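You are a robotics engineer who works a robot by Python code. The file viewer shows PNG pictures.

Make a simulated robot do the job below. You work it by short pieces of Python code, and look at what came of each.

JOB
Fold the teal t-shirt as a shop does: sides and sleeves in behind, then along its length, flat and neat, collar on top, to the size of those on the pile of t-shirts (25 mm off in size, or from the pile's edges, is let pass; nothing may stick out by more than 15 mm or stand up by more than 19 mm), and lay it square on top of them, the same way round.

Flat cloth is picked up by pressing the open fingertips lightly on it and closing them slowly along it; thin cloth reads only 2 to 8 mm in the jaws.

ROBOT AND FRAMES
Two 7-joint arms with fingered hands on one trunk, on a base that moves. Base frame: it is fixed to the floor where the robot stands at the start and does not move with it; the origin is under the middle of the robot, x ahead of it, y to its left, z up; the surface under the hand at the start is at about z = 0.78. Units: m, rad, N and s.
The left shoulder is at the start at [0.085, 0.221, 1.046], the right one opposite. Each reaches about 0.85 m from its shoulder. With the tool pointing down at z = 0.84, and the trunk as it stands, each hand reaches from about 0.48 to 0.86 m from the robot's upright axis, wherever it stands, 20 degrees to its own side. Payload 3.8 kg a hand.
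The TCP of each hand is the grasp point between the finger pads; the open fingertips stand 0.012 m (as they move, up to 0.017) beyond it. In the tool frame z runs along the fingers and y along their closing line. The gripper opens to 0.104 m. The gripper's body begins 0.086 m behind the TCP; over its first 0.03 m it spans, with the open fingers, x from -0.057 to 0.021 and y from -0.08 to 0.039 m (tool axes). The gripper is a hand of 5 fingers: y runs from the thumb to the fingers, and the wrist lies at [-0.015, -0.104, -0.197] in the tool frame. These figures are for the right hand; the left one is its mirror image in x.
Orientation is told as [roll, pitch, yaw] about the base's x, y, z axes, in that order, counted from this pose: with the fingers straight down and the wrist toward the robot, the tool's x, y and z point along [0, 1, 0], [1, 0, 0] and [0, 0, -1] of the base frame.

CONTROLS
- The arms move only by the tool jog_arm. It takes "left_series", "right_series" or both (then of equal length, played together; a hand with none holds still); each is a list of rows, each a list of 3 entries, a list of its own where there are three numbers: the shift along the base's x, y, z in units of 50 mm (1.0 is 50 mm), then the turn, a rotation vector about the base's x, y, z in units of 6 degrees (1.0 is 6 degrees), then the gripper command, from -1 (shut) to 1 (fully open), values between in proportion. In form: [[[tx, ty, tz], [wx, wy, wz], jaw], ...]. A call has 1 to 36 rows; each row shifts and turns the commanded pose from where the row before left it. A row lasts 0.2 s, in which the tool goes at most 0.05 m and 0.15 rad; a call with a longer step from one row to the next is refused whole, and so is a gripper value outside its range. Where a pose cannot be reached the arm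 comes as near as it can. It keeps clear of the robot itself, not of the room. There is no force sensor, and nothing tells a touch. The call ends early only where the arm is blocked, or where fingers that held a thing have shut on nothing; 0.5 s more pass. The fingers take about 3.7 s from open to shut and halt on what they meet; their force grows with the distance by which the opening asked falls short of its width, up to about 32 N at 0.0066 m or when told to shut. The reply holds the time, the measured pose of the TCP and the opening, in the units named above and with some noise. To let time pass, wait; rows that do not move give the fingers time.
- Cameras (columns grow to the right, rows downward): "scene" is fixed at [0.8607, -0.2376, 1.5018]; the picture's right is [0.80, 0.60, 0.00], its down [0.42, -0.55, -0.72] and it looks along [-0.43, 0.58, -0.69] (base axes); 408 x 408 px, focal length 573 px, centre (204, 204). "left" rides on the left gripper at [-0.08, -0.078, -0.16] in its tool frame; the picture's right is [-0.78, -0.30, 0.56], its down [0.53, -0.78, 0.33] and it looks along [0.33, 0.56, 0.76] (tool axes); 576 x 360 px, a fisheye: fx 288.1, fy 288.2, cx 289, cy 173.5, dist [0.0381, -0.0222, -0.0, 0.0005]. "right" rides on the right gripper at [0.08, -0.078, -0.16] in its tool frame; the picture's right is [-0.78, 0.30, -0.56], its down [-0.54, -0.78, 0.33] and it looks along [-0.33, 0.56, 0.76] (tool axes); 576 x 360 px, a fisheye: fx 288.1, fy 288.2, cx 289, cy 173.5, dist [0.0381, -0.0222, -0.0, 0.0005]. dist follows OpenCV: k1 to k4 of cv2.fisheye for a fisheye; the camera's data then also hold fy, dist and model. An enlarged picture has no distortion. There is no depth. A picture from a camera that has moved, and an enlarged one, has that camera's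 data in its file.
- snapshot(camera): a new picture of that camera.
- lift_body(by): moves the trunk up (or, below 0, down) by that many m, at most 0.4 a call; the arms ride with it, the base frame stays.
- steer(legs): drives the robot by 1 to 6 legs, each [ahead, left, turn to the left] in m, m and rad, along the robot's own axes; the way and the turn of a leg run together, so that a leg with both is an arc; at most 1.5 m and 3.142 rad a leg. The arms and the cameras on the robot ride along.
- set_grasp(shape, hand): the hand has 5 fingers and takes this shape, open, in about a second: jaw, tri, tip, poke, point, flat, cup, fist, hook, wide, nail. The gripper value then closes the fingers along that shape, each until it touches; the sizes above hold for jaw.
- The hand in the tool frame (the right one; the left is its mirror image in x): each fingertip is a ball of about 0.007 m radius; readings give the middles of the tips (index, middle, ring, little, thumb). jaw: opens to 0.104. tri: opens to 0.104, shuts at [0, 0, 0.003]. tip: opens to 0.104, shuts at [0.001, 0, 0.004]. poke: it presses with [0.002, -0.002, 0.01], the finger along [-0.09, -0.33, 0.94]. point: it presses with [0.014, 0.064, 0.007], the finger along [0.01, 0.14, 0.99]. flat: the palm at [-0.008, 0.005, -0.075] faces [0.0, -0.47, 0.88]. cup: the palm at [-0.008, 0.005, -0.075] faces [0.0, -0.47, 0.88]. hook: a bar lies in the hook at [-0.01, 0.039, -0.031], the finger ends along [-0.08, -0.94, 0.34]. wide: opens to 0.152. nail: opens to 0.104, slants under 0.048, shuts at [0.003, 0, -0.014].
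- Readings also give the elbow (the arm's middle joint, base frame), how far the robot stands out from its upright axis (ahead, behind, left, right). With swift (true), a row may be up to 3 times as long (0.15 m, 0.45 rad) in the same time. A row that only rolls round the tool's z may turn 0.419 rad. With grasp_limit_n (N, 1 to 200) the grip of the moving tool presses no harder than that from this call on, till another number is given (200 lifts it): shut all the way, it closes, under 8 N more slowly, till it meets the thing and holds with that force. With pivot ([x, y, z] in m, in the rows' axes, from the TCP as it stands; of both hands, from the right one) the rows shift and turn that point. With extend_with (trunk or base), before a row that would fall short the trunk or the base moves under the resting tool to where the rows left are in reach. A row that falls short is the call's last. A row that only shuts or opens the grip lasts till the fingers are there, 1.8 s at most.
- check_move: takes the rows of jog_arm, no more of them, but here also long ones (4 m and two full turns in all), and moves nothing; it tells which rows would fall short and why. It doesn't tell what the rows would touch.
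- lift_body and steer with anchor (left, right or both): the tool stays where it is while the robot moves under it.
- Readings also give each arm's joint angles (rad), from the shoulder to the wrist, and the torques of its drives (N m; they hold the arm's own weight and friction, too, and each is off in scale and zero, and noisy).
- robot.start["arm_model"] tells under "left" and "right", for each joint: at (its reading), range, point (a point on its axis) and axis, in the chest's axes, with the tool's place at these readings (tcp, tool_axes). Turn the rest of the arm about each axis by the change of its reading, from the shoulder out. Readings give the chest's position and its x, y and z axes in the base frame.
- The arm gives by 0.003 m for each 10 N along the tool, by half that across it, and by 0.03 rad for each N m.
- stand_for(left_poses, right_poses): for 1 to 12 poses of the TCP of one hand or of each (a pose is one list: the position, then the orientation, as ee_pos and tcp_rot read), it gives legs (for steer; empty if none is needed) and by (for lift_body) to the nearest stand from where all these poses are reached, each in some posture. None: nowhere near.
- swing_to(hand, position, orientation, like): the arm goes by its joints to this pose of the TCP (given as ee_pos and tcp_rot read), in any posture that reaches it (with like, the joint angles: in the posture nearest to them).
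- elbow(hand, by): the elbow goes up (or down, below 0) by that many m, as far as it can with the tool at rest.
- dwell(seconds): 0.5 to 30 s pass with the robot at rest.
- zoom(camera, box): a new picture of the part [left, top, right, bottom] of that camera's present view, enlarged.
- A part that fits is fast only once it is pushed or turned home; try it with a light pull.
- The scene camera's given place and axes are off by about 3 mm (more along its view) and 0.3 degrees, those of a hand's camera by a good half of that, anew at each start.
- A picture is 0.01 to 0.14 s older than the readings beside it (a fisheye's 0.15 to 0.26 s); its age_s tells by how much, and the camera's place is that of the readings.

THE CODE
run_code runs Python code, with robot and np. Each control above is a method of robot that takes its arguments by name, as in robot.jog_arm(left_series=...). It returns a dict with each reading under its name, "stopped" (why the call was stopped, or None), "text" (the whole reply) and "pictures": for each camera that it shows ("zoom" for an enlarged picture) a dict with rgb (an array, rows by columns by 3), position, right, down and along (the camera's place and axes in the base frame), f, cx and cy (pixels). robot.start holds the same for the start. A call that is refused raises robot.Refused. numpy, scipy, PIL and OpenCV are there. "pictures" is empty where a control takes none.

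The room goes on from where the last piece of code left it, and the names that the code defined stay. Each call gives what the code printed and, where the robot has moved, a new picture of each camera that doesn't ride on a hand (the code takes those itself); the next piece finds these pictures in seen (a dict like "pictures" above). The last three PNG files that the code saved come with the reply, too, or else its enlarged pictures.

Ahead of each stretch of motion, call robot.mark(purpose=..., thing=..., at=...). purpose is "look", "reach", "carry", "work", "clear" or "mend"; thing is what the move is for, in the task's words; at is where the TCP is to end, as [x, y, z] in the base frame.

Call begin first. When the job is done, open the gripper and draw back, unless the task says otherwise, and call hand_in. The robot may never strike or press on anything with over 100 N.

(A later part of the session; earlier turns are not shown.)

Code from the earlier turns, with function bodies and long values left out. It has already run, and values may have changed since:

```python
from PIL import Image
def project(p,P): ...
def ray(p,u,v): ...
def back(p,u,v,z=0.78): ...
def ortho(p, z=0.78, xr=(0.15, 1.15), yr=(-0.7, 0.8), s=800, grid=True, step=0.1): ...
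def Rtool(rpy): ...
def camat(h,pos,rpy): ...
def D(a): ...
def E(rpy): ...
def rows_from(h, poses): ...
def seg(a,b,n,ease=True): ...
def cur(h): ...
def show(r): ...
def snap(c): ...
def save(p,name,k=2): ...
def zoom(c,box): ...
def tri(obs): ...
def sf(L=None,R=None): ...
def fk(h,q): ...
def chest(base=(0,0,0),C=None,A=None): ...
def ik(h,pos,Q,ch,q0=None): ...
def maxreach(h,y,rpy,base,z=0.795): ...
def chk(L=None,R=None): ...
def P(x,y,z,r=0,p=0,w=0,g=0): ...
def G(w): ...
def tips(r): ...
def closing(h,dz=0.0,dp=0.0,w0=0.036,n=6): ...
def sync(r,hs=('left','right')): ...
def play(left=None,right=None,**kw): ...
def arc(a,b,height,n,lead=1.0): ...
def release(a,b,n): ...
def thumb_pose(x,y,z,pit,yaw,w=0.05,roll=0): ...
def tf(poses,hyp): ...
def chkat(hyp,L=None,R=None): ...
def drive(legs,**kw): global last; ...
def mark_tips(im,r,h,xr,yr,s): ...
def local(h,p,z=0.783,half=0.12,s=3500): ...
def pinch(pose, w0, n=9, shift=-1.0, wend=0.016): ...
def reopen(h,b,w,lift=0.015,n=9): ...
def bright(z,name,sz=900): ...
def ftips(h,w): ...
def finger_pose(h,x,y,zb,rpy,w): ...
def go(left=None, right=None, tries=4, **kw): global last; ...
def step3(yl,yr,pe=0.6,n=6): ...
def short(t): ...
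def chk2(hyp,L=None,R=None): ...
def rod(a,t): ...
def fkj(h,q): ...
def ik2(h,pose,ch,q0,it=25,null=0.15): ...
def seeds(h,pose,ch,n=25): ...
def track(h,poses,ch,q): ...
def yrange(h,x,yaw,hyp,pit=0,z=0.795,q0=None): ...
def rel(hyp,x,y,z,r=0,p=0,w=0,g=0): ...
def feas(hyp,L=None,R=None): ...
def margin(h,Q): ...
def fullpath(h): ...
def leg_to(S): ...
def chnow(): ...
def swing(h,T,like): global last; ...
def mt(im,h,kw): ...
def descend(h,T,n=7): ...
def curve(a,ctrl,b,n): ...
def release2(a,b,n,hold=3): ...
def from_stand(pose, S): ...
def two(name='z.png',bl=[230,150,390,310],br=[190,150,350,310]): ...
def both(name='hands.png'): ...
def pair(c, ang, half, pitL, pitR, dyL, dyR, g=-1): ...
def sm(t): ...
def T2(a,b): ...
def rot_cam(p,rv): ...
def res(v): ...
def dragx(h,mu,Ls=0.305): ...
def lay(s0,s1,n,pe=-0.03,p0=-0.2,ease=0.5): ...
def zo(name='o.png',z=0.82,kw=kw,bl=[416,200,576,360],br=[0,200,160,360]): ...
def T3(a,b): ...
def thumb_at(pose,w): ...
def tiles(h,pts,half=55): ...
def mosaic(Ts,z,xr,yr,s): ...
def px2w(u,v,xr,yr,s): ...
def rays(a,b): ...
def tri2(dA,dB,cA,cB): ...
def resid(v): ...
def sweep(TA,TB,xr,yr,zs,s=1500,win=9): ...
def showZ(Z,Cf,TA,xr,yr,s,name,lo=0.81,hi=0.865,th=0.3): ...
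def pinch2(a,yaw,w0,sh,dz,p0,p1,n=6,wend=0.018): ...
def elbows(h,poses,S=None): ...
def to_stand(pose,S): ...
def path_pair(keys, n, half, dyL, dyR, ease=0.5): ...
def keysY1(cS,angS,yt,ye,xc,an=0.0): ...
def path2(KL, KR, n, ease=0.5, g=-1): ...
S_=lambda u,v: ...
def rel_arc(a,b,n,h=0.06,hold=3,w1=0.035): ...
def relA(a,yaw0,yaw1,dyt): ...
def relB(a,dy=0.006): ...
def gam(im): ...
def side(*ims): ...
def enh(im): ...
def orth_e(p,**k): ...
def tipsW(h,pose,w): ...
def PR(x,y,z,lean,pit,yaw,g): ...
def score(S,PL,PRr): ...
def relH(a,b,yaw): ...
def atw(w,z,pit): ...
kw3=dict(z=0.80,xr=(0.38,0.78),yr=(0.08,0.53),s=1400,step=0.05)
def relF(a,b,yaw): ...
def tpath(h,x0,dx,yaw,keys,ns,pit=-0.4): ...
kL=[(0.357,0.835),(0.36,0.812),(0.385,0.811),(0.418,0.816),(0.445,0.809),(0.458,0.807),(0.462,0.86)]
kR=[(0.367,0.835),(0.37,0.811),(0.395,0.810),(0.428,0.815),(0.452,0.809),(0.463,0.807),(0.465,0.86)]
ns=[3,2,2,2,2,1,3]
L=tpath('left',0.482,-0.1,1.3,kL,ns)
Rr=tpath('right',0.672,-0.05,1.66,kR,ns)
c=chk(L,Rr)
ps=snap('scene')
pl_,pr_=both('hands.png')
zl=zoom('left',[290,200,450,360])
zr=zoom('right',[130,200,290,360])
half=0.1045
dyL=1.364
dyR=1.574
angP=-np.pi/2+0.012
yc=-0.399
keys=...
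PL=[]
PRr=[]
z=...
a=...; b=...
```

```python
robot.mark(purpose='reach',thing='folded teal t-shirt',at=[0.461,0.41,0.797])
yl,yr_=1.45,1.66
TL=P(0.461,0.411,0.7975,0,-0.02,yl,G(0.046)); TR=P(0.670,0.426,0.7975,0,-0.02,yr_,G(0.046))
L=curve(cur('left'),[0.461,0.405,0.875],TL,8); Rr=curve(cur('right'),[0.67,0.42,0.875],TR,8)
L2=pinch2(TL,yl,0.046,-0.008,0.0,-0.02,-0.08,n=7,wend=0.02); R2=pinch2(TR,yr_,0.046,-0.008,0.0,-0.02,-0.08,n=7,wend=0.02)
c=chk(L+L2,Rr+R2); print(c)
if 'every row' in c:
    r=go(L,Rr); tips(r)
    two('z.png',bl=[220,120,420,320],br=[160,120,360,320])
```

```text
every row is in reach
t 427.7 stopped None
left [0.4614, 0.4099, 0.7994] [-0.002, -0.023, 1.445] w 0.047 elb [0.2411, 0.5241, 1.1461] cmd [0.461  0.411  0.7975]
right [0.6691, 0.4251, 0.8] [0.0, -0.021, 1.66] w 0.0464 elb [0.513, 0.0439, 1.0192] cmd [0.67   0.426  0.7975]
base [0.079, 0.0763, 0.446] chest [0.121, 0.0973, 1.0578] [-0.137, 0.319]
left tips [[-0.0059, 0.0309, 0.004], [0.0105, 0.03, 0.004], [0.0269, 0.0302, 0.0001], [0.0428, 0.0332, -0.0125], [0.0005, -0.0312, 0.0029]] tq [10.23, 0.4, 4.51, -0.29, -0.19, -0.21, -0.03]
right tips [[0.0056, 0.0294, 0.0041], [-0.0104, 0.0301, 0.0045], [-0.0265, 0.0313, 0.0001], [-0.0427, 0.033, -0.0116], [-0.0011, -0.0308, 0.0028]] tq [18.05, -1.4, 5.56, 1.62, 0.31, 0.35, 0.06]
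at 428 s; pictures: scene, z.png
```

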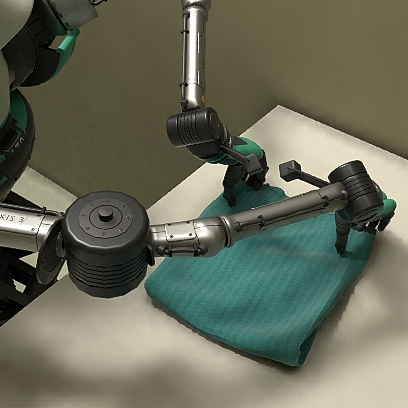

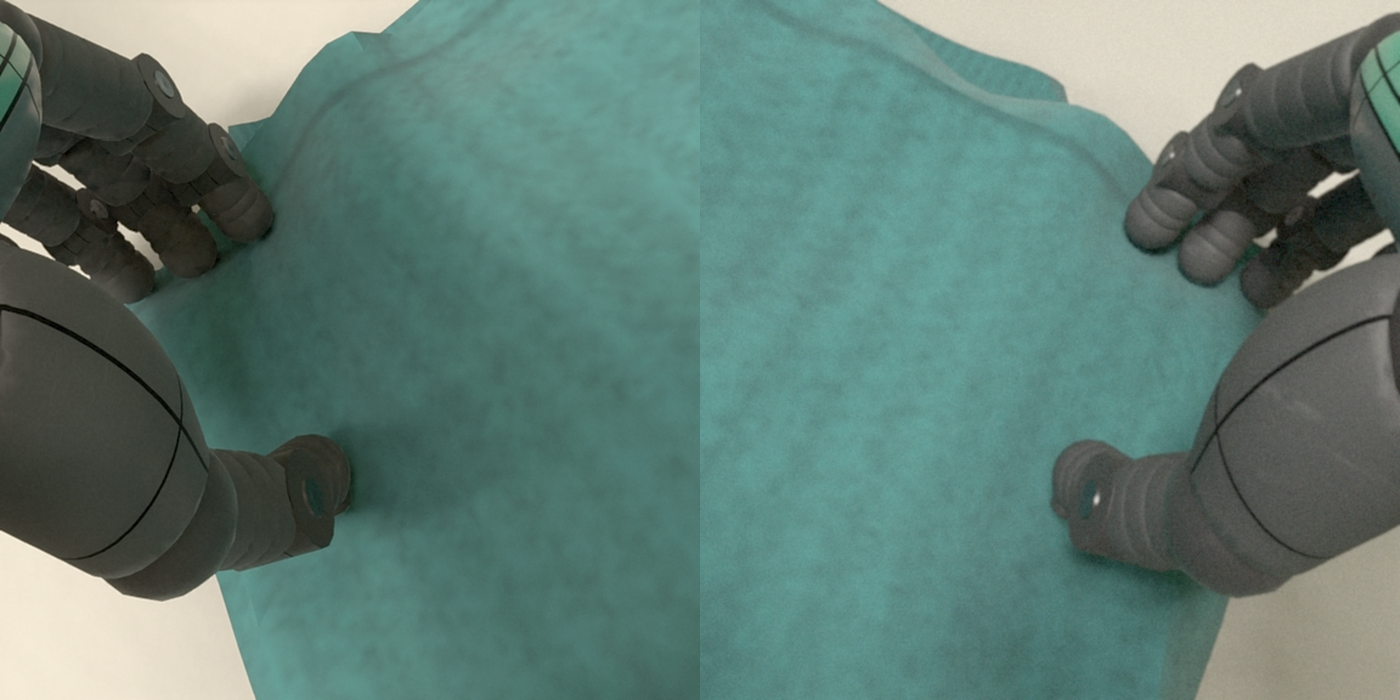

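```python
sL=(L2[-1][0],L2[-1][1],-1); sR=(R2[-1][0],R2[-1][1],-1)
r=go(L2+[sL]*2,R2+[sR]*2); tips(r)
two('z0.png',bl=[220,120,420,320],br=[160,120,360,320])
uL=(sL[0]+[0.002,-0.015,0.045],sL[1],-1); uR=(sR[0]+[0.002,-0.015,0.045],sR[1],-1)
r=go(seg(sL,uL,4),seg(sR,uR,4))
two('z.png',bl=[220,60,480,320],br=[100,60,360,320])
pl_,pr_=both('hands.png')
```

```text
t 430.7 stopped None
left [0.4602, 0.4024, 0.7987] [0.002, -0.081, 1.45] w 0.011 elb [0.2539, 0.512, 1.146] cmd [0.46   0.4031 0.7975]
right [0.6704, 0.4176, 0.7996] [0.003, -0.078, 1.66] w 0.01 elb [0.5218, 0.0211, 1.012] cmd [0.6707 0.418  0.7975]
base [0.079, 0.0762, 0.446] chest [0.1214, 0.0976, 1.0576] [-0.137, 0.319]
left tips [[-0.0054, 0.0116, 0.003], [0.0103, 0.0111, 0.0031], [0.0283, 0.0084, 0.0002], [0.0422, 0.009, -0.0119], [-0.0009, -0.0052, -0.0002]] tq [11.38, 0.23, 5.09, -0.43, -0.25, -0.44, -0.02]
right tips [[0.006, 0.0113, 0.0033], [-0.0104, 0.0122, 0.0032], [-0.0274, 0.0081, 0.0008], [-0.0419, 0.0108, -0.0123], [0.001, -0.0049, 0.0009]] tq [18.77, -0.59, 6.28, 1.17, 0.25, 0.22, -0.02]
t 432.0 stopped None
left [0.4622, 0.3873, 0.8427] [0.002, -0.082, 1.451] w 0.0068 elb [0.2479, 0.5049, 1.1681] cmd [0.462  0.3881 0.8425]
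right [0.6728, 0.4023, 0.8437] [0.0, -0.08, 1.658] w 0.0042 elb [0.5321, 0.0, 1.032] cmd [0.6727 0.403  0.8425]
base [0.0789, 0.0762, 0.446] chest [0.1213, 0.0979, 1.057] [-0.137, 0.319]
at 432 s; pictures: scene, z0.png, z.png, hands.png
```

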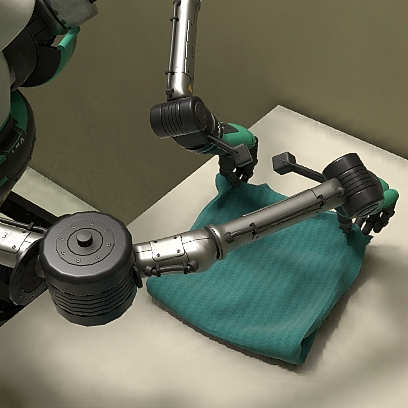

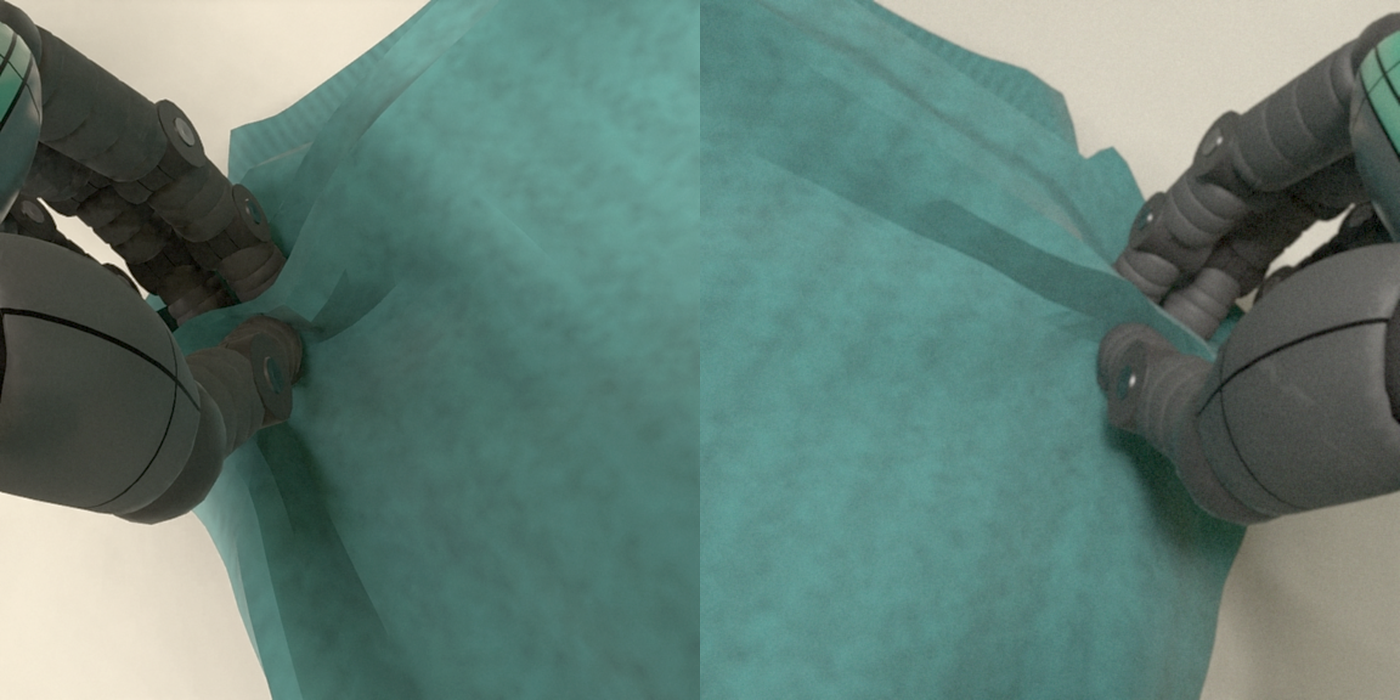

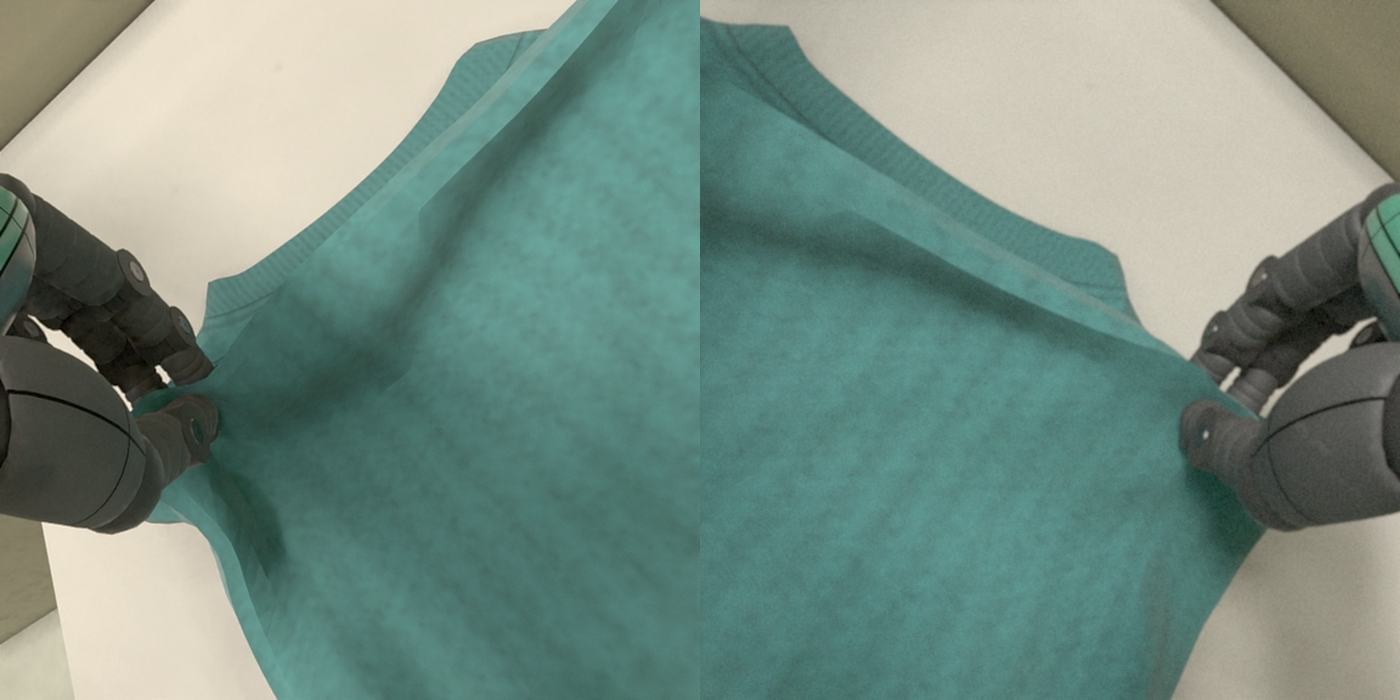

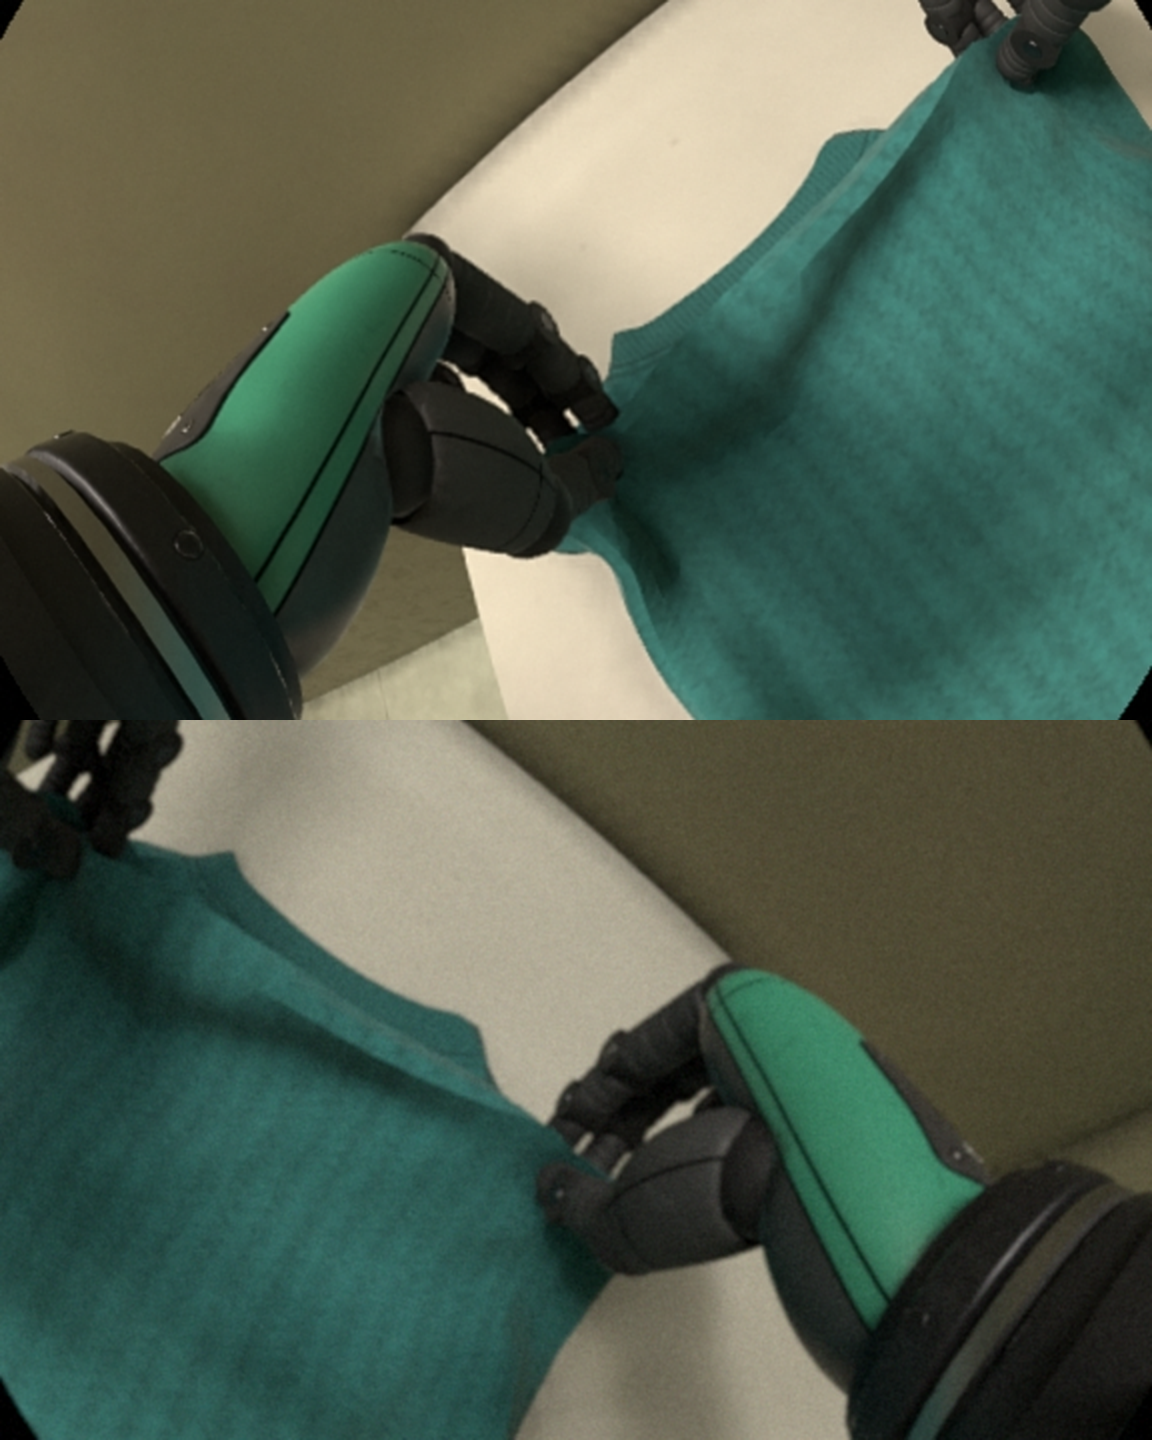

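```python
print('near tip',tri([(pl_,615/2,333/2),(pr_,233/2,(852-720)/2)]))
print('far tip',tri([(pl_,833/2,135/2),(pr_,478/2,(1026-720)/2)]))
for z in [0.784,0.82]:
    print(z,np.round(back(pl_,615/2,333/2,z),3),np.round(back(pr_,478/2,(1026-720)/2,z),3))
ps=snap('scene'); save(ps,'s.png',3)
z=zoom('scene',[290,190,408,330]); Image.fromarray(np.clip((z['rgb']/255.)**0.65*255,0,255).astype(np.uint8)).resize((z['rgb'].shape[1]*2,z['rgb'].shape[0]*2),Image.LANCZOS).save('z.png')
```

```text
near tip (array([0.4696, 0.4892, 0.7597]), [0.0023, 0.0023])
far tip (array([0.6322, 0.4996, 0.7588]), [0.0014, 0.0014])
0.784 [0.475 0.471 0.784] [0.629 0.478 0.784]
0.82 [0.484 0.44  0.82 ] [0.624 0.449 0.82 ]
at 432 s; pictures: s.png, z.png
```

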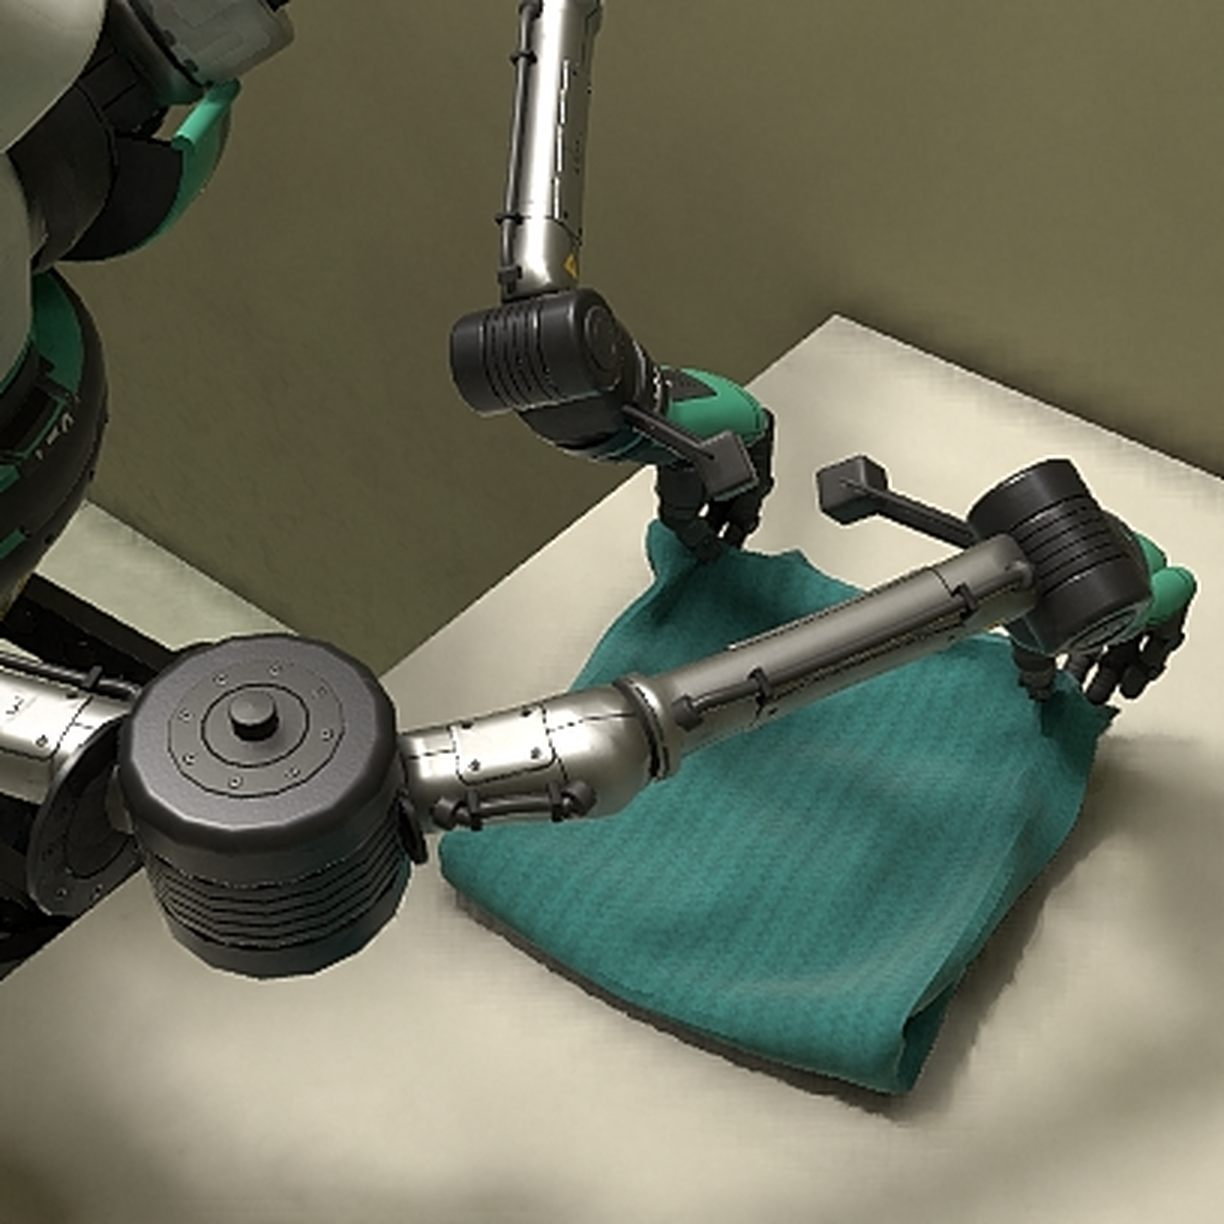

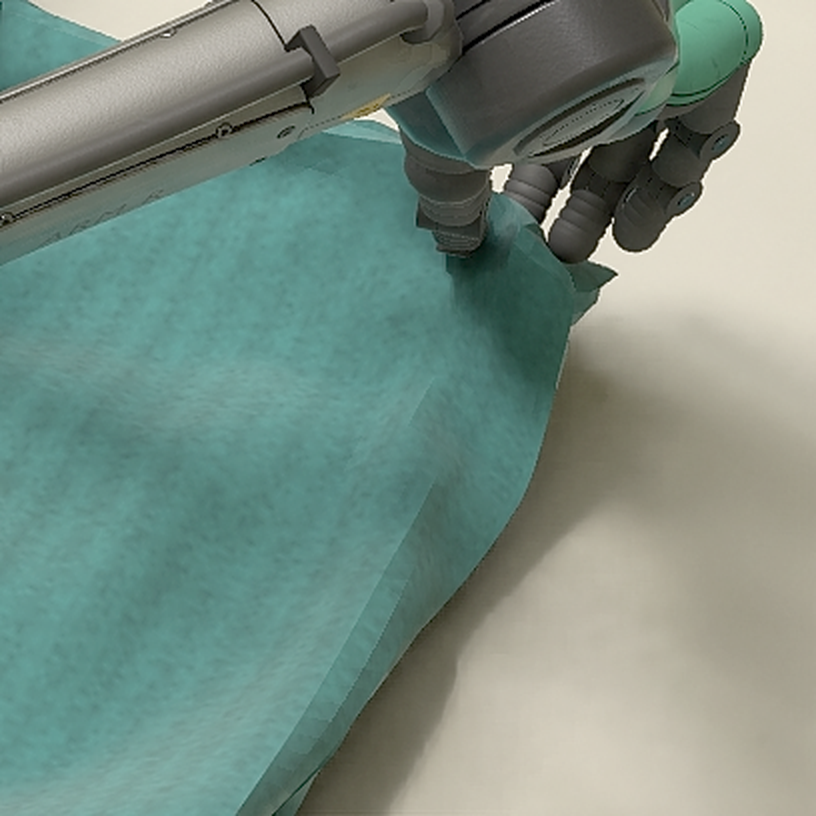

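```python
robot.mark(purpose='mend',thing='hem of the folded teal t-shirt',at=[0.468,0.374,0.803])
eL=P(0.468,0.373,0.8035,0,-0.08,yl,-1); eR=P(0.670,0.382,0.8035,0,-0.08,yr_,-1)
L=curve(cur('left'),[0.465,0.388,0.815],eL,4); Rr=curve(cur('right'),[0.671,0.40,0.815],eR,4)
def unp(a,yaw):
    d=np.array([np.cos(yaw),np.sin(yaw),0]); o=[]
    for w in [0.016,0.023,0.03,0.037,0.044,0.05]:
        o.append((a[0]+d*(w-0.008)/2,a[1],G(w)))
    b=(o[-1][0]+[0,0.012,0.06],E([0,0.0,yaw]),G(0.05))
    return o+curve(o[-1],o[-1][0]+[0,0.002,0.04],b,4)
L+=unp(eL,yl); Rr+=unp(eR,yr_)
c=chk(L,Rr); print(c)
if 'every row' in c: r=go(L,Rr)
pl_,pr_=both('hands.png'); ps=snap('scene')
zl,zr=two('z.png',bl=[260,130,460,330],br=[120,130,320,330])
side(gam(ortho(ps,**kw3)),gam(ortho(pl_,**kw3)),gam(ortho(pr_,**kw3))).save('o2.png')
```

```text
every row is in reach
t 435.7 stopped None
left [0.4709, 0.4047, 0.8635] [0.002, 0.002, 1.449] w 0.048 elb [0.225, 0.5241, 1.1699] cmd [0.4705 0.4058 0.8635]
right [0.6678, 0.4142, 0.8641] [0.0, 0.0, 1.658] w 0.0512 elb [0.521, 0.0301, 1.0499] cmd [0.6681 0.4149 0.8635]
base [0.0789, 0.0763, 0.446] chest [0.1211, 0.0975, 1.0587] [-0.137, 0.319]
at 436 s; pictures: scene, hands.png, z.png, o2.png
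```

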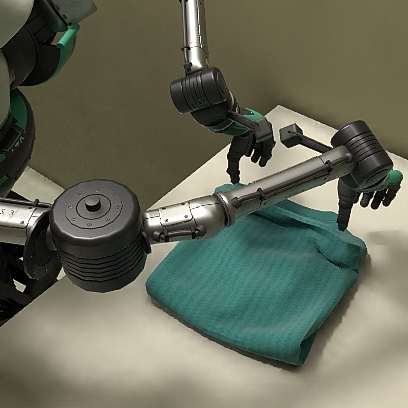

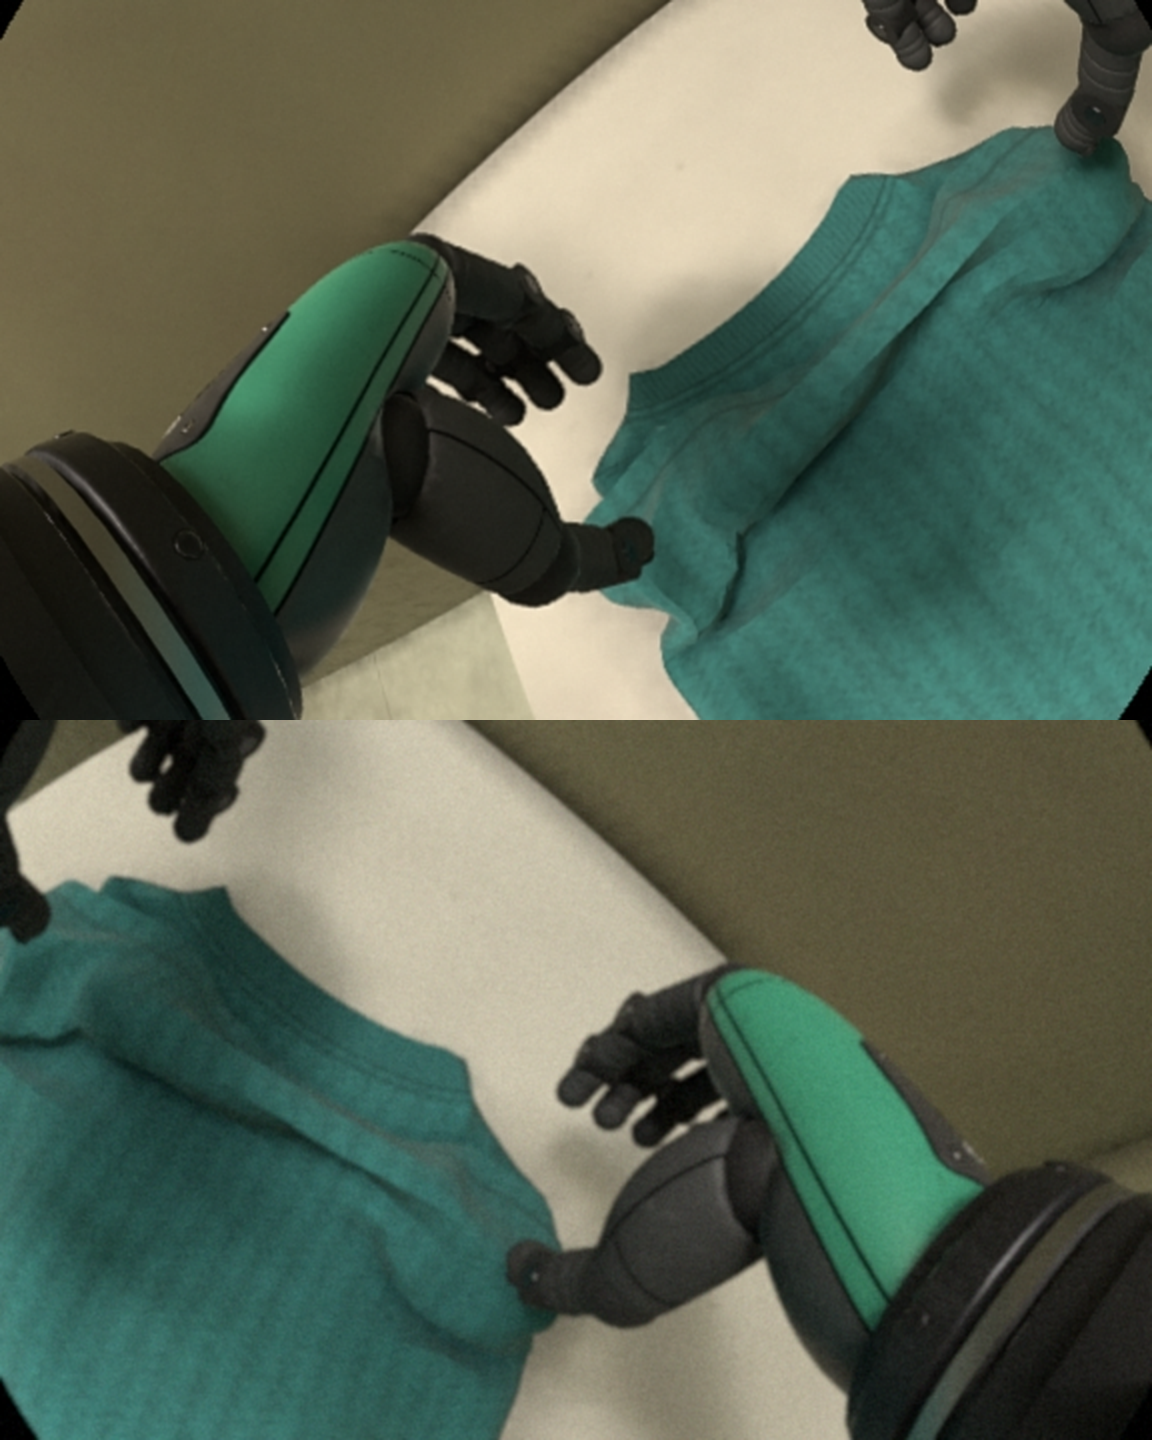

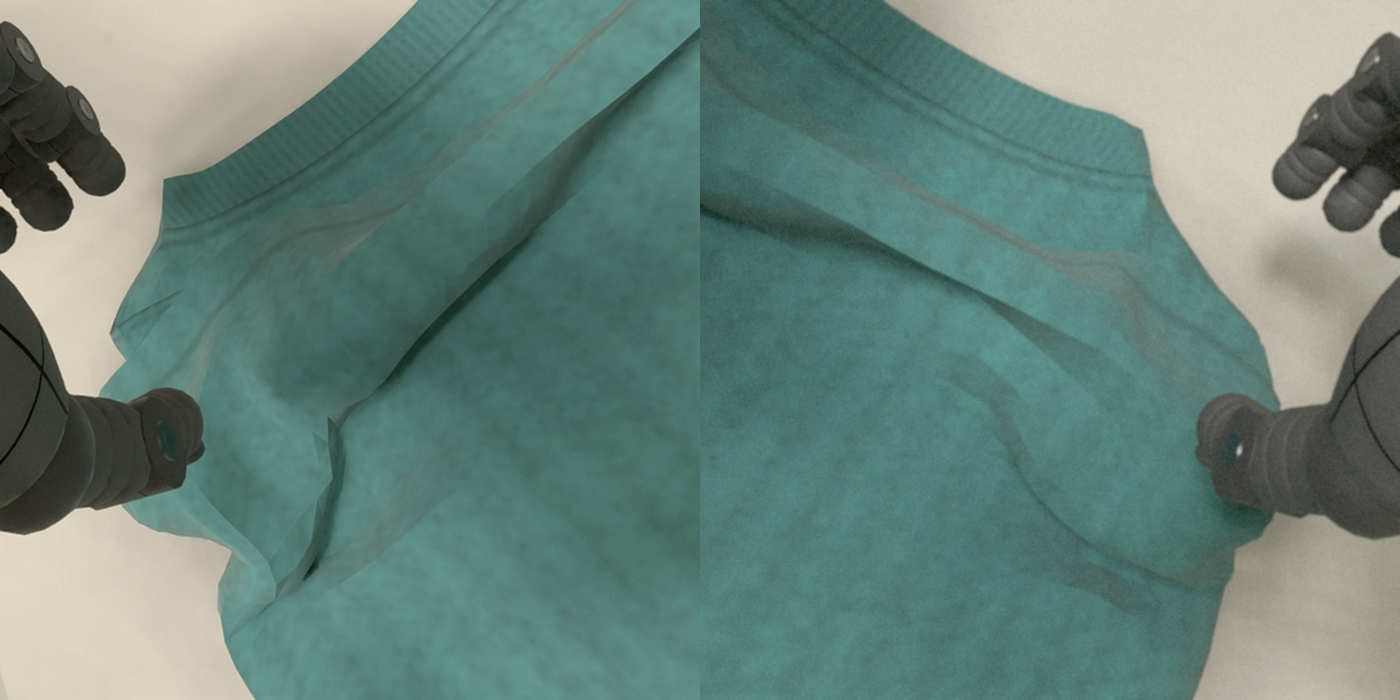

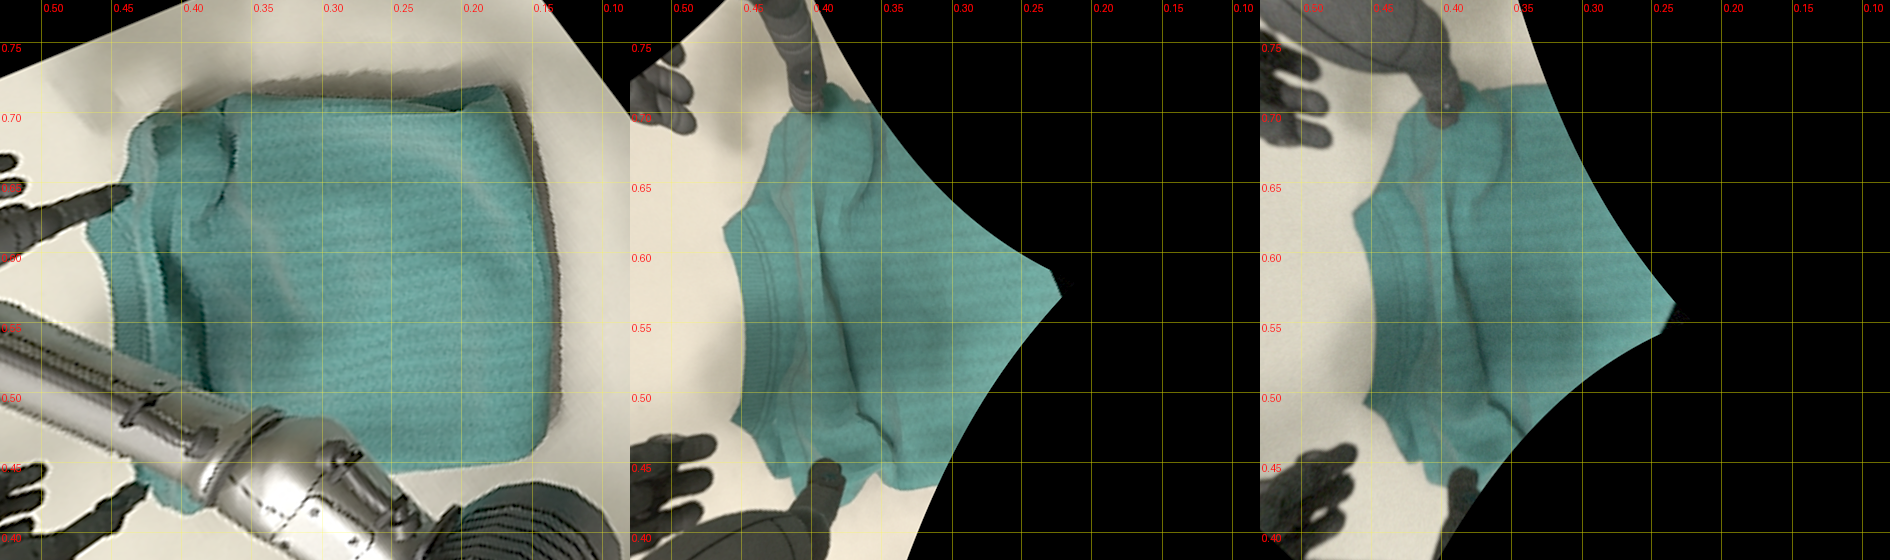

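```python
import inspect
from PIL import Image
ps=robot.snapshot(camera='scene')['pictures']['scene']
pl=robot.snapshot(camera='left')['pictures']['left']
pr=robot.snapshot(camera='right')['pictures']['right']
Image.fromarray(ps['rgb']).resize((816,816),Image.LANCZOS).save('s.png')
Image.fromarray(pl['rgb']).resize((1152,720),Image.LANCZOS).save('l.png')
Image.fromarray(pr['rgb']).resize((1152,720),Image.LANCZOS).save('r.png')
```

```text
at 436 s; pictures: s.png, l.png, r.png
```

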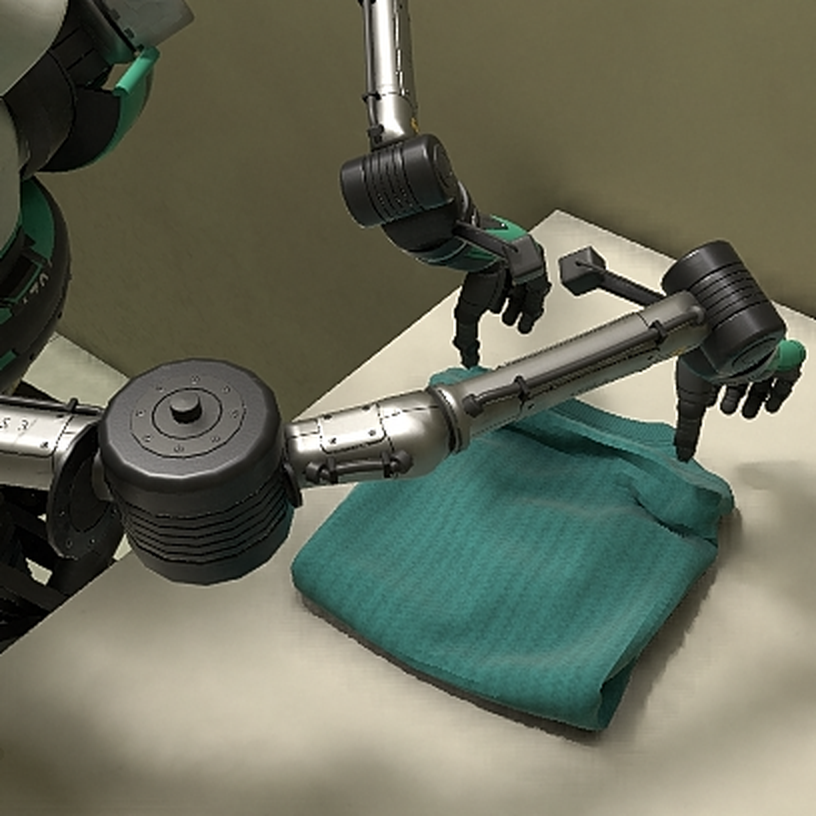

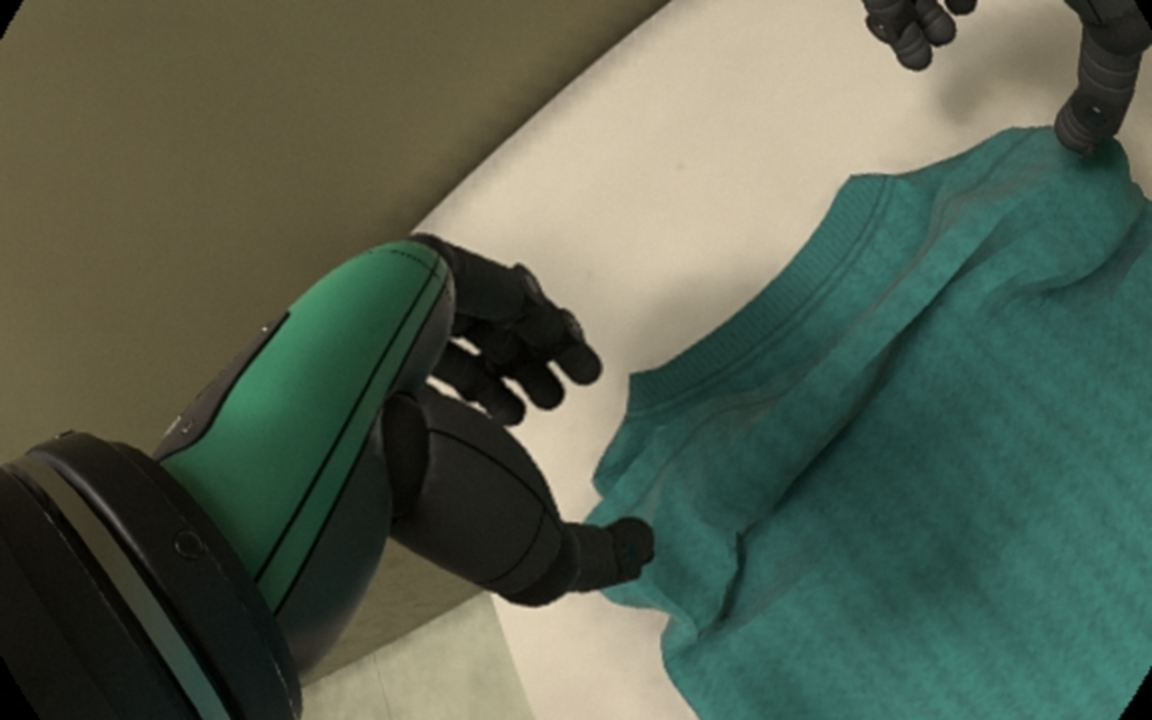

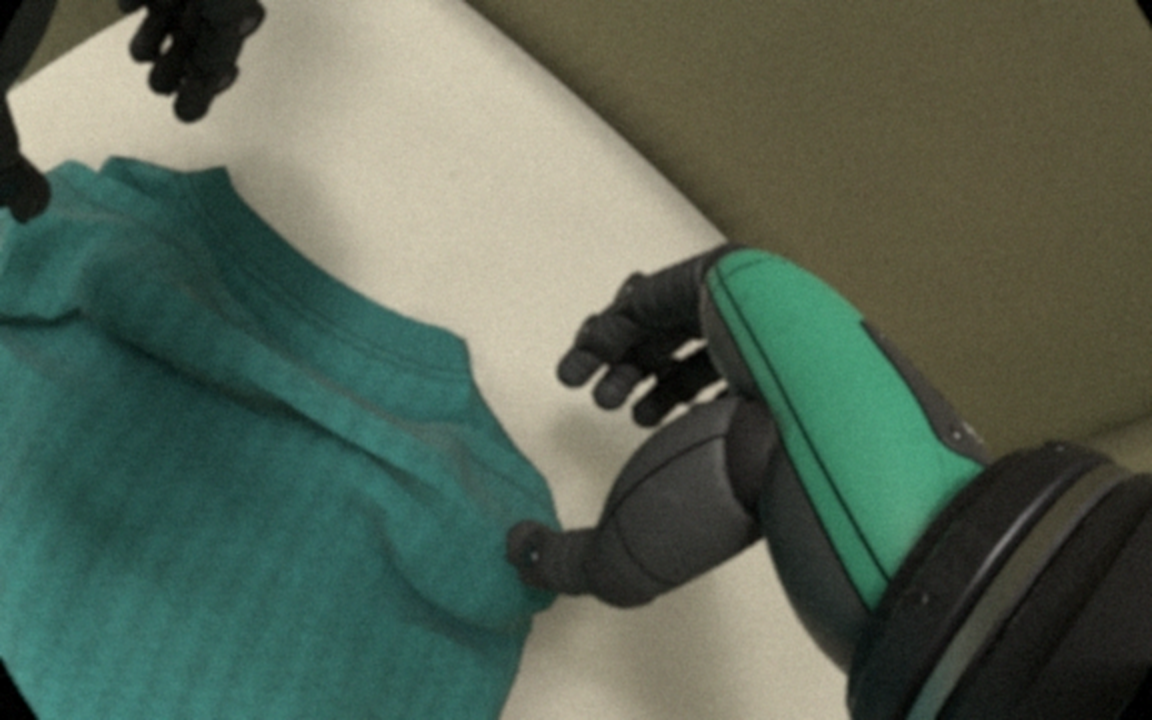

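```python
kwA=dict(xr=(0.40,0.74),yr=(0.28,0.52),s=2600,step=0.02)
zL=zoom('left',[270,40,576,346]); zR=zoom('right',[0,40,306,346])
def brightim(im,g=0.65):
    return Image.fromarray(np.clip((np.asarray(im)/255.)**g*255,0,255).astype(np.uint8))
a=ortho(zL,z=0.788,**kwA); b=ortho(zR,z=0.788,**kwA)
im=Image.new('RGB',(a.width*2,a.height)); im.paste(a,(0,0)); im.paste(b,(a.width,0)); brightim(im).save('o.png')
two('z.png',bl=[270,170,400,330],br=[180,160,320,330])
zs=zoom('scene',[200,160,390,300]); save(zs,'zs.png',k=2)
print(zs['rgb'].shape)
```

```text
(408, 408, 3)
at 436 s; pictures: o.png, z.png, zs.png
```

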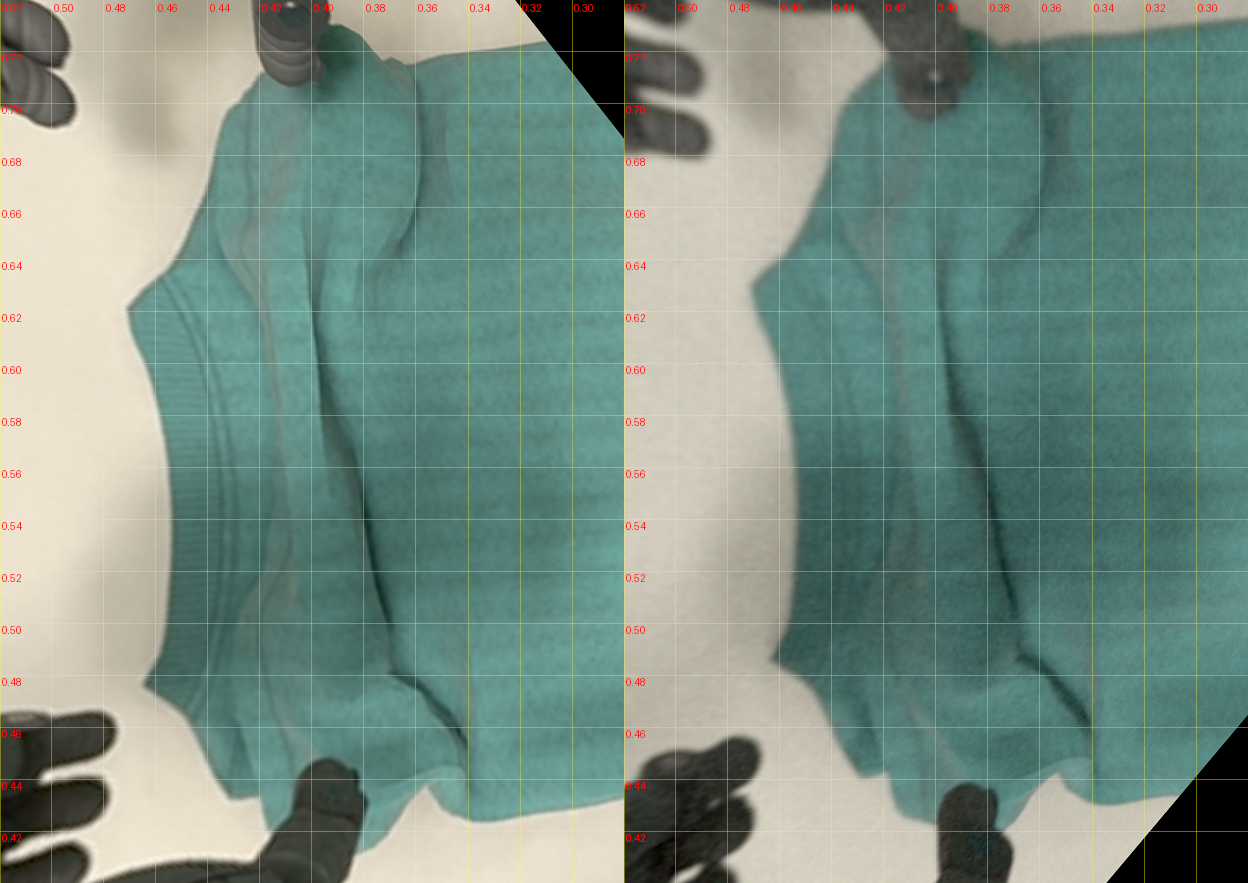

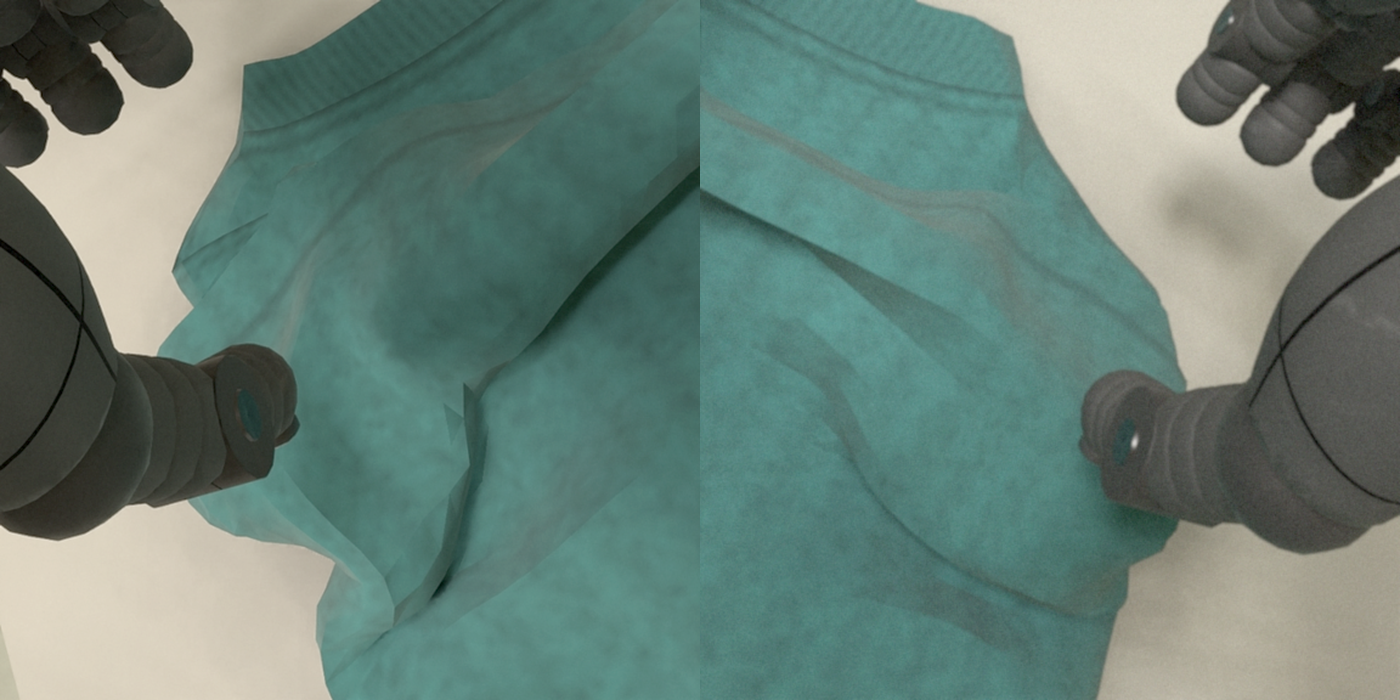

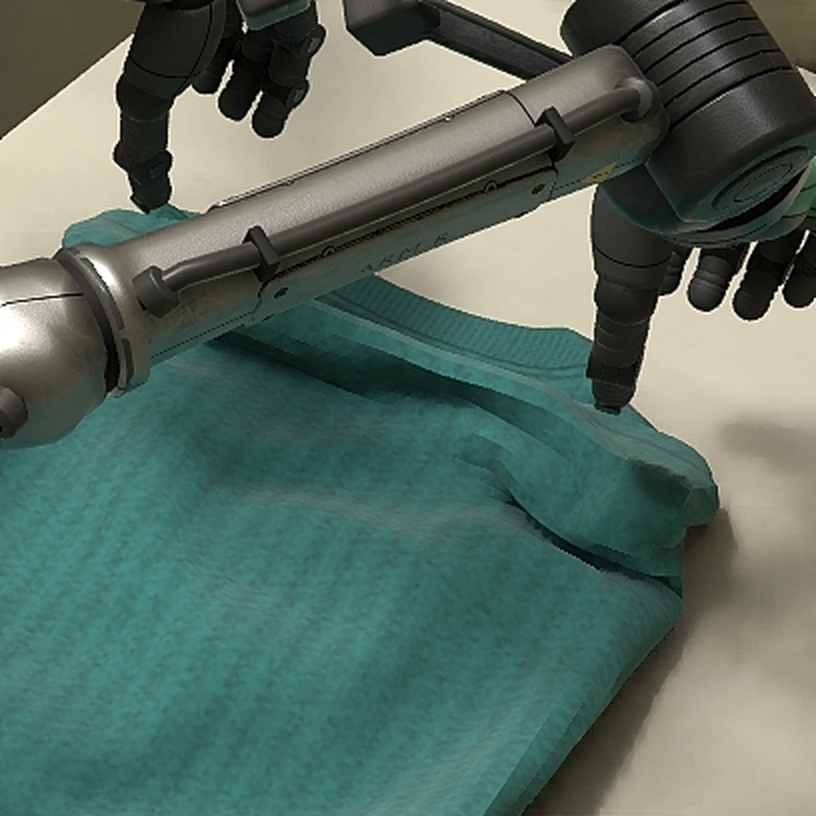

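```python
def tp(x,y,z,pit,yaw,w):
    a=thumb_pose(x,y,0.8,pit,yaw,w); p=a[0].copy(); p[2]=z; return (p,a[1],a[2])
wL,wR=0.042,0.035
aL=tp(0.456,0.399,0.7955,0.12,1.45,wL); aR=tp(0.672,0.411,0.7950,0.12,1.66,wR)
print(np.round(tipsW('left',aL,wL),4)); print(np.round(tipsW('right',aR,wR),4))
L=descend('left',aL,7); R=descend('right',aR,7)
c=chk(L,R); print(c)
if 'every row' in c:
    robot.mark(purpose='reach',thing='teal t-shirt, shoulders and hem together',at=[float(v) for v in aR[0]])
    go(L,R)
    two('z.png',bl=[250,150,390,290],br=[186,150,326,290])
```

```text
[[0.4686 0.4534 0.7882]
 [0.4518 0.4554 0.7882]
 [0.4349 0.4579 0.7921]
 [0.4206 0.4641 0.8037]
 [0.456  0.399  0.7959]]
[[0.6617 0.4588 0.7881]
 [0.6786 0.4603 0.7881]
 [0.6955 0.4623 0.7921]
 [0.7101 0.468  0.8036]
 [0.672  0.411  0.795 ]]
every row is in reach
t 437.8 stopped None
left [0.4596, 0.4265, 0.797] [-0.003, 0.118, 1.448] w 0.0436 elb [0.21, 0.551, 1.136] cmd [0.4594 0.427  0.7955]
right [0.6676, 0.4332, 0.7965] [0.004, 0.118, 1.66] w 0.0346 elb [0.459, 0.121, 1.0271] cmd [0.6698 0.4356 0.795 ]
base [0.079, 0.0763, 0.446] chest [0.1214, 0.0975, 1.0574] [-0.137, 0.319]
at 438 s; pictures: scene, z.png
```

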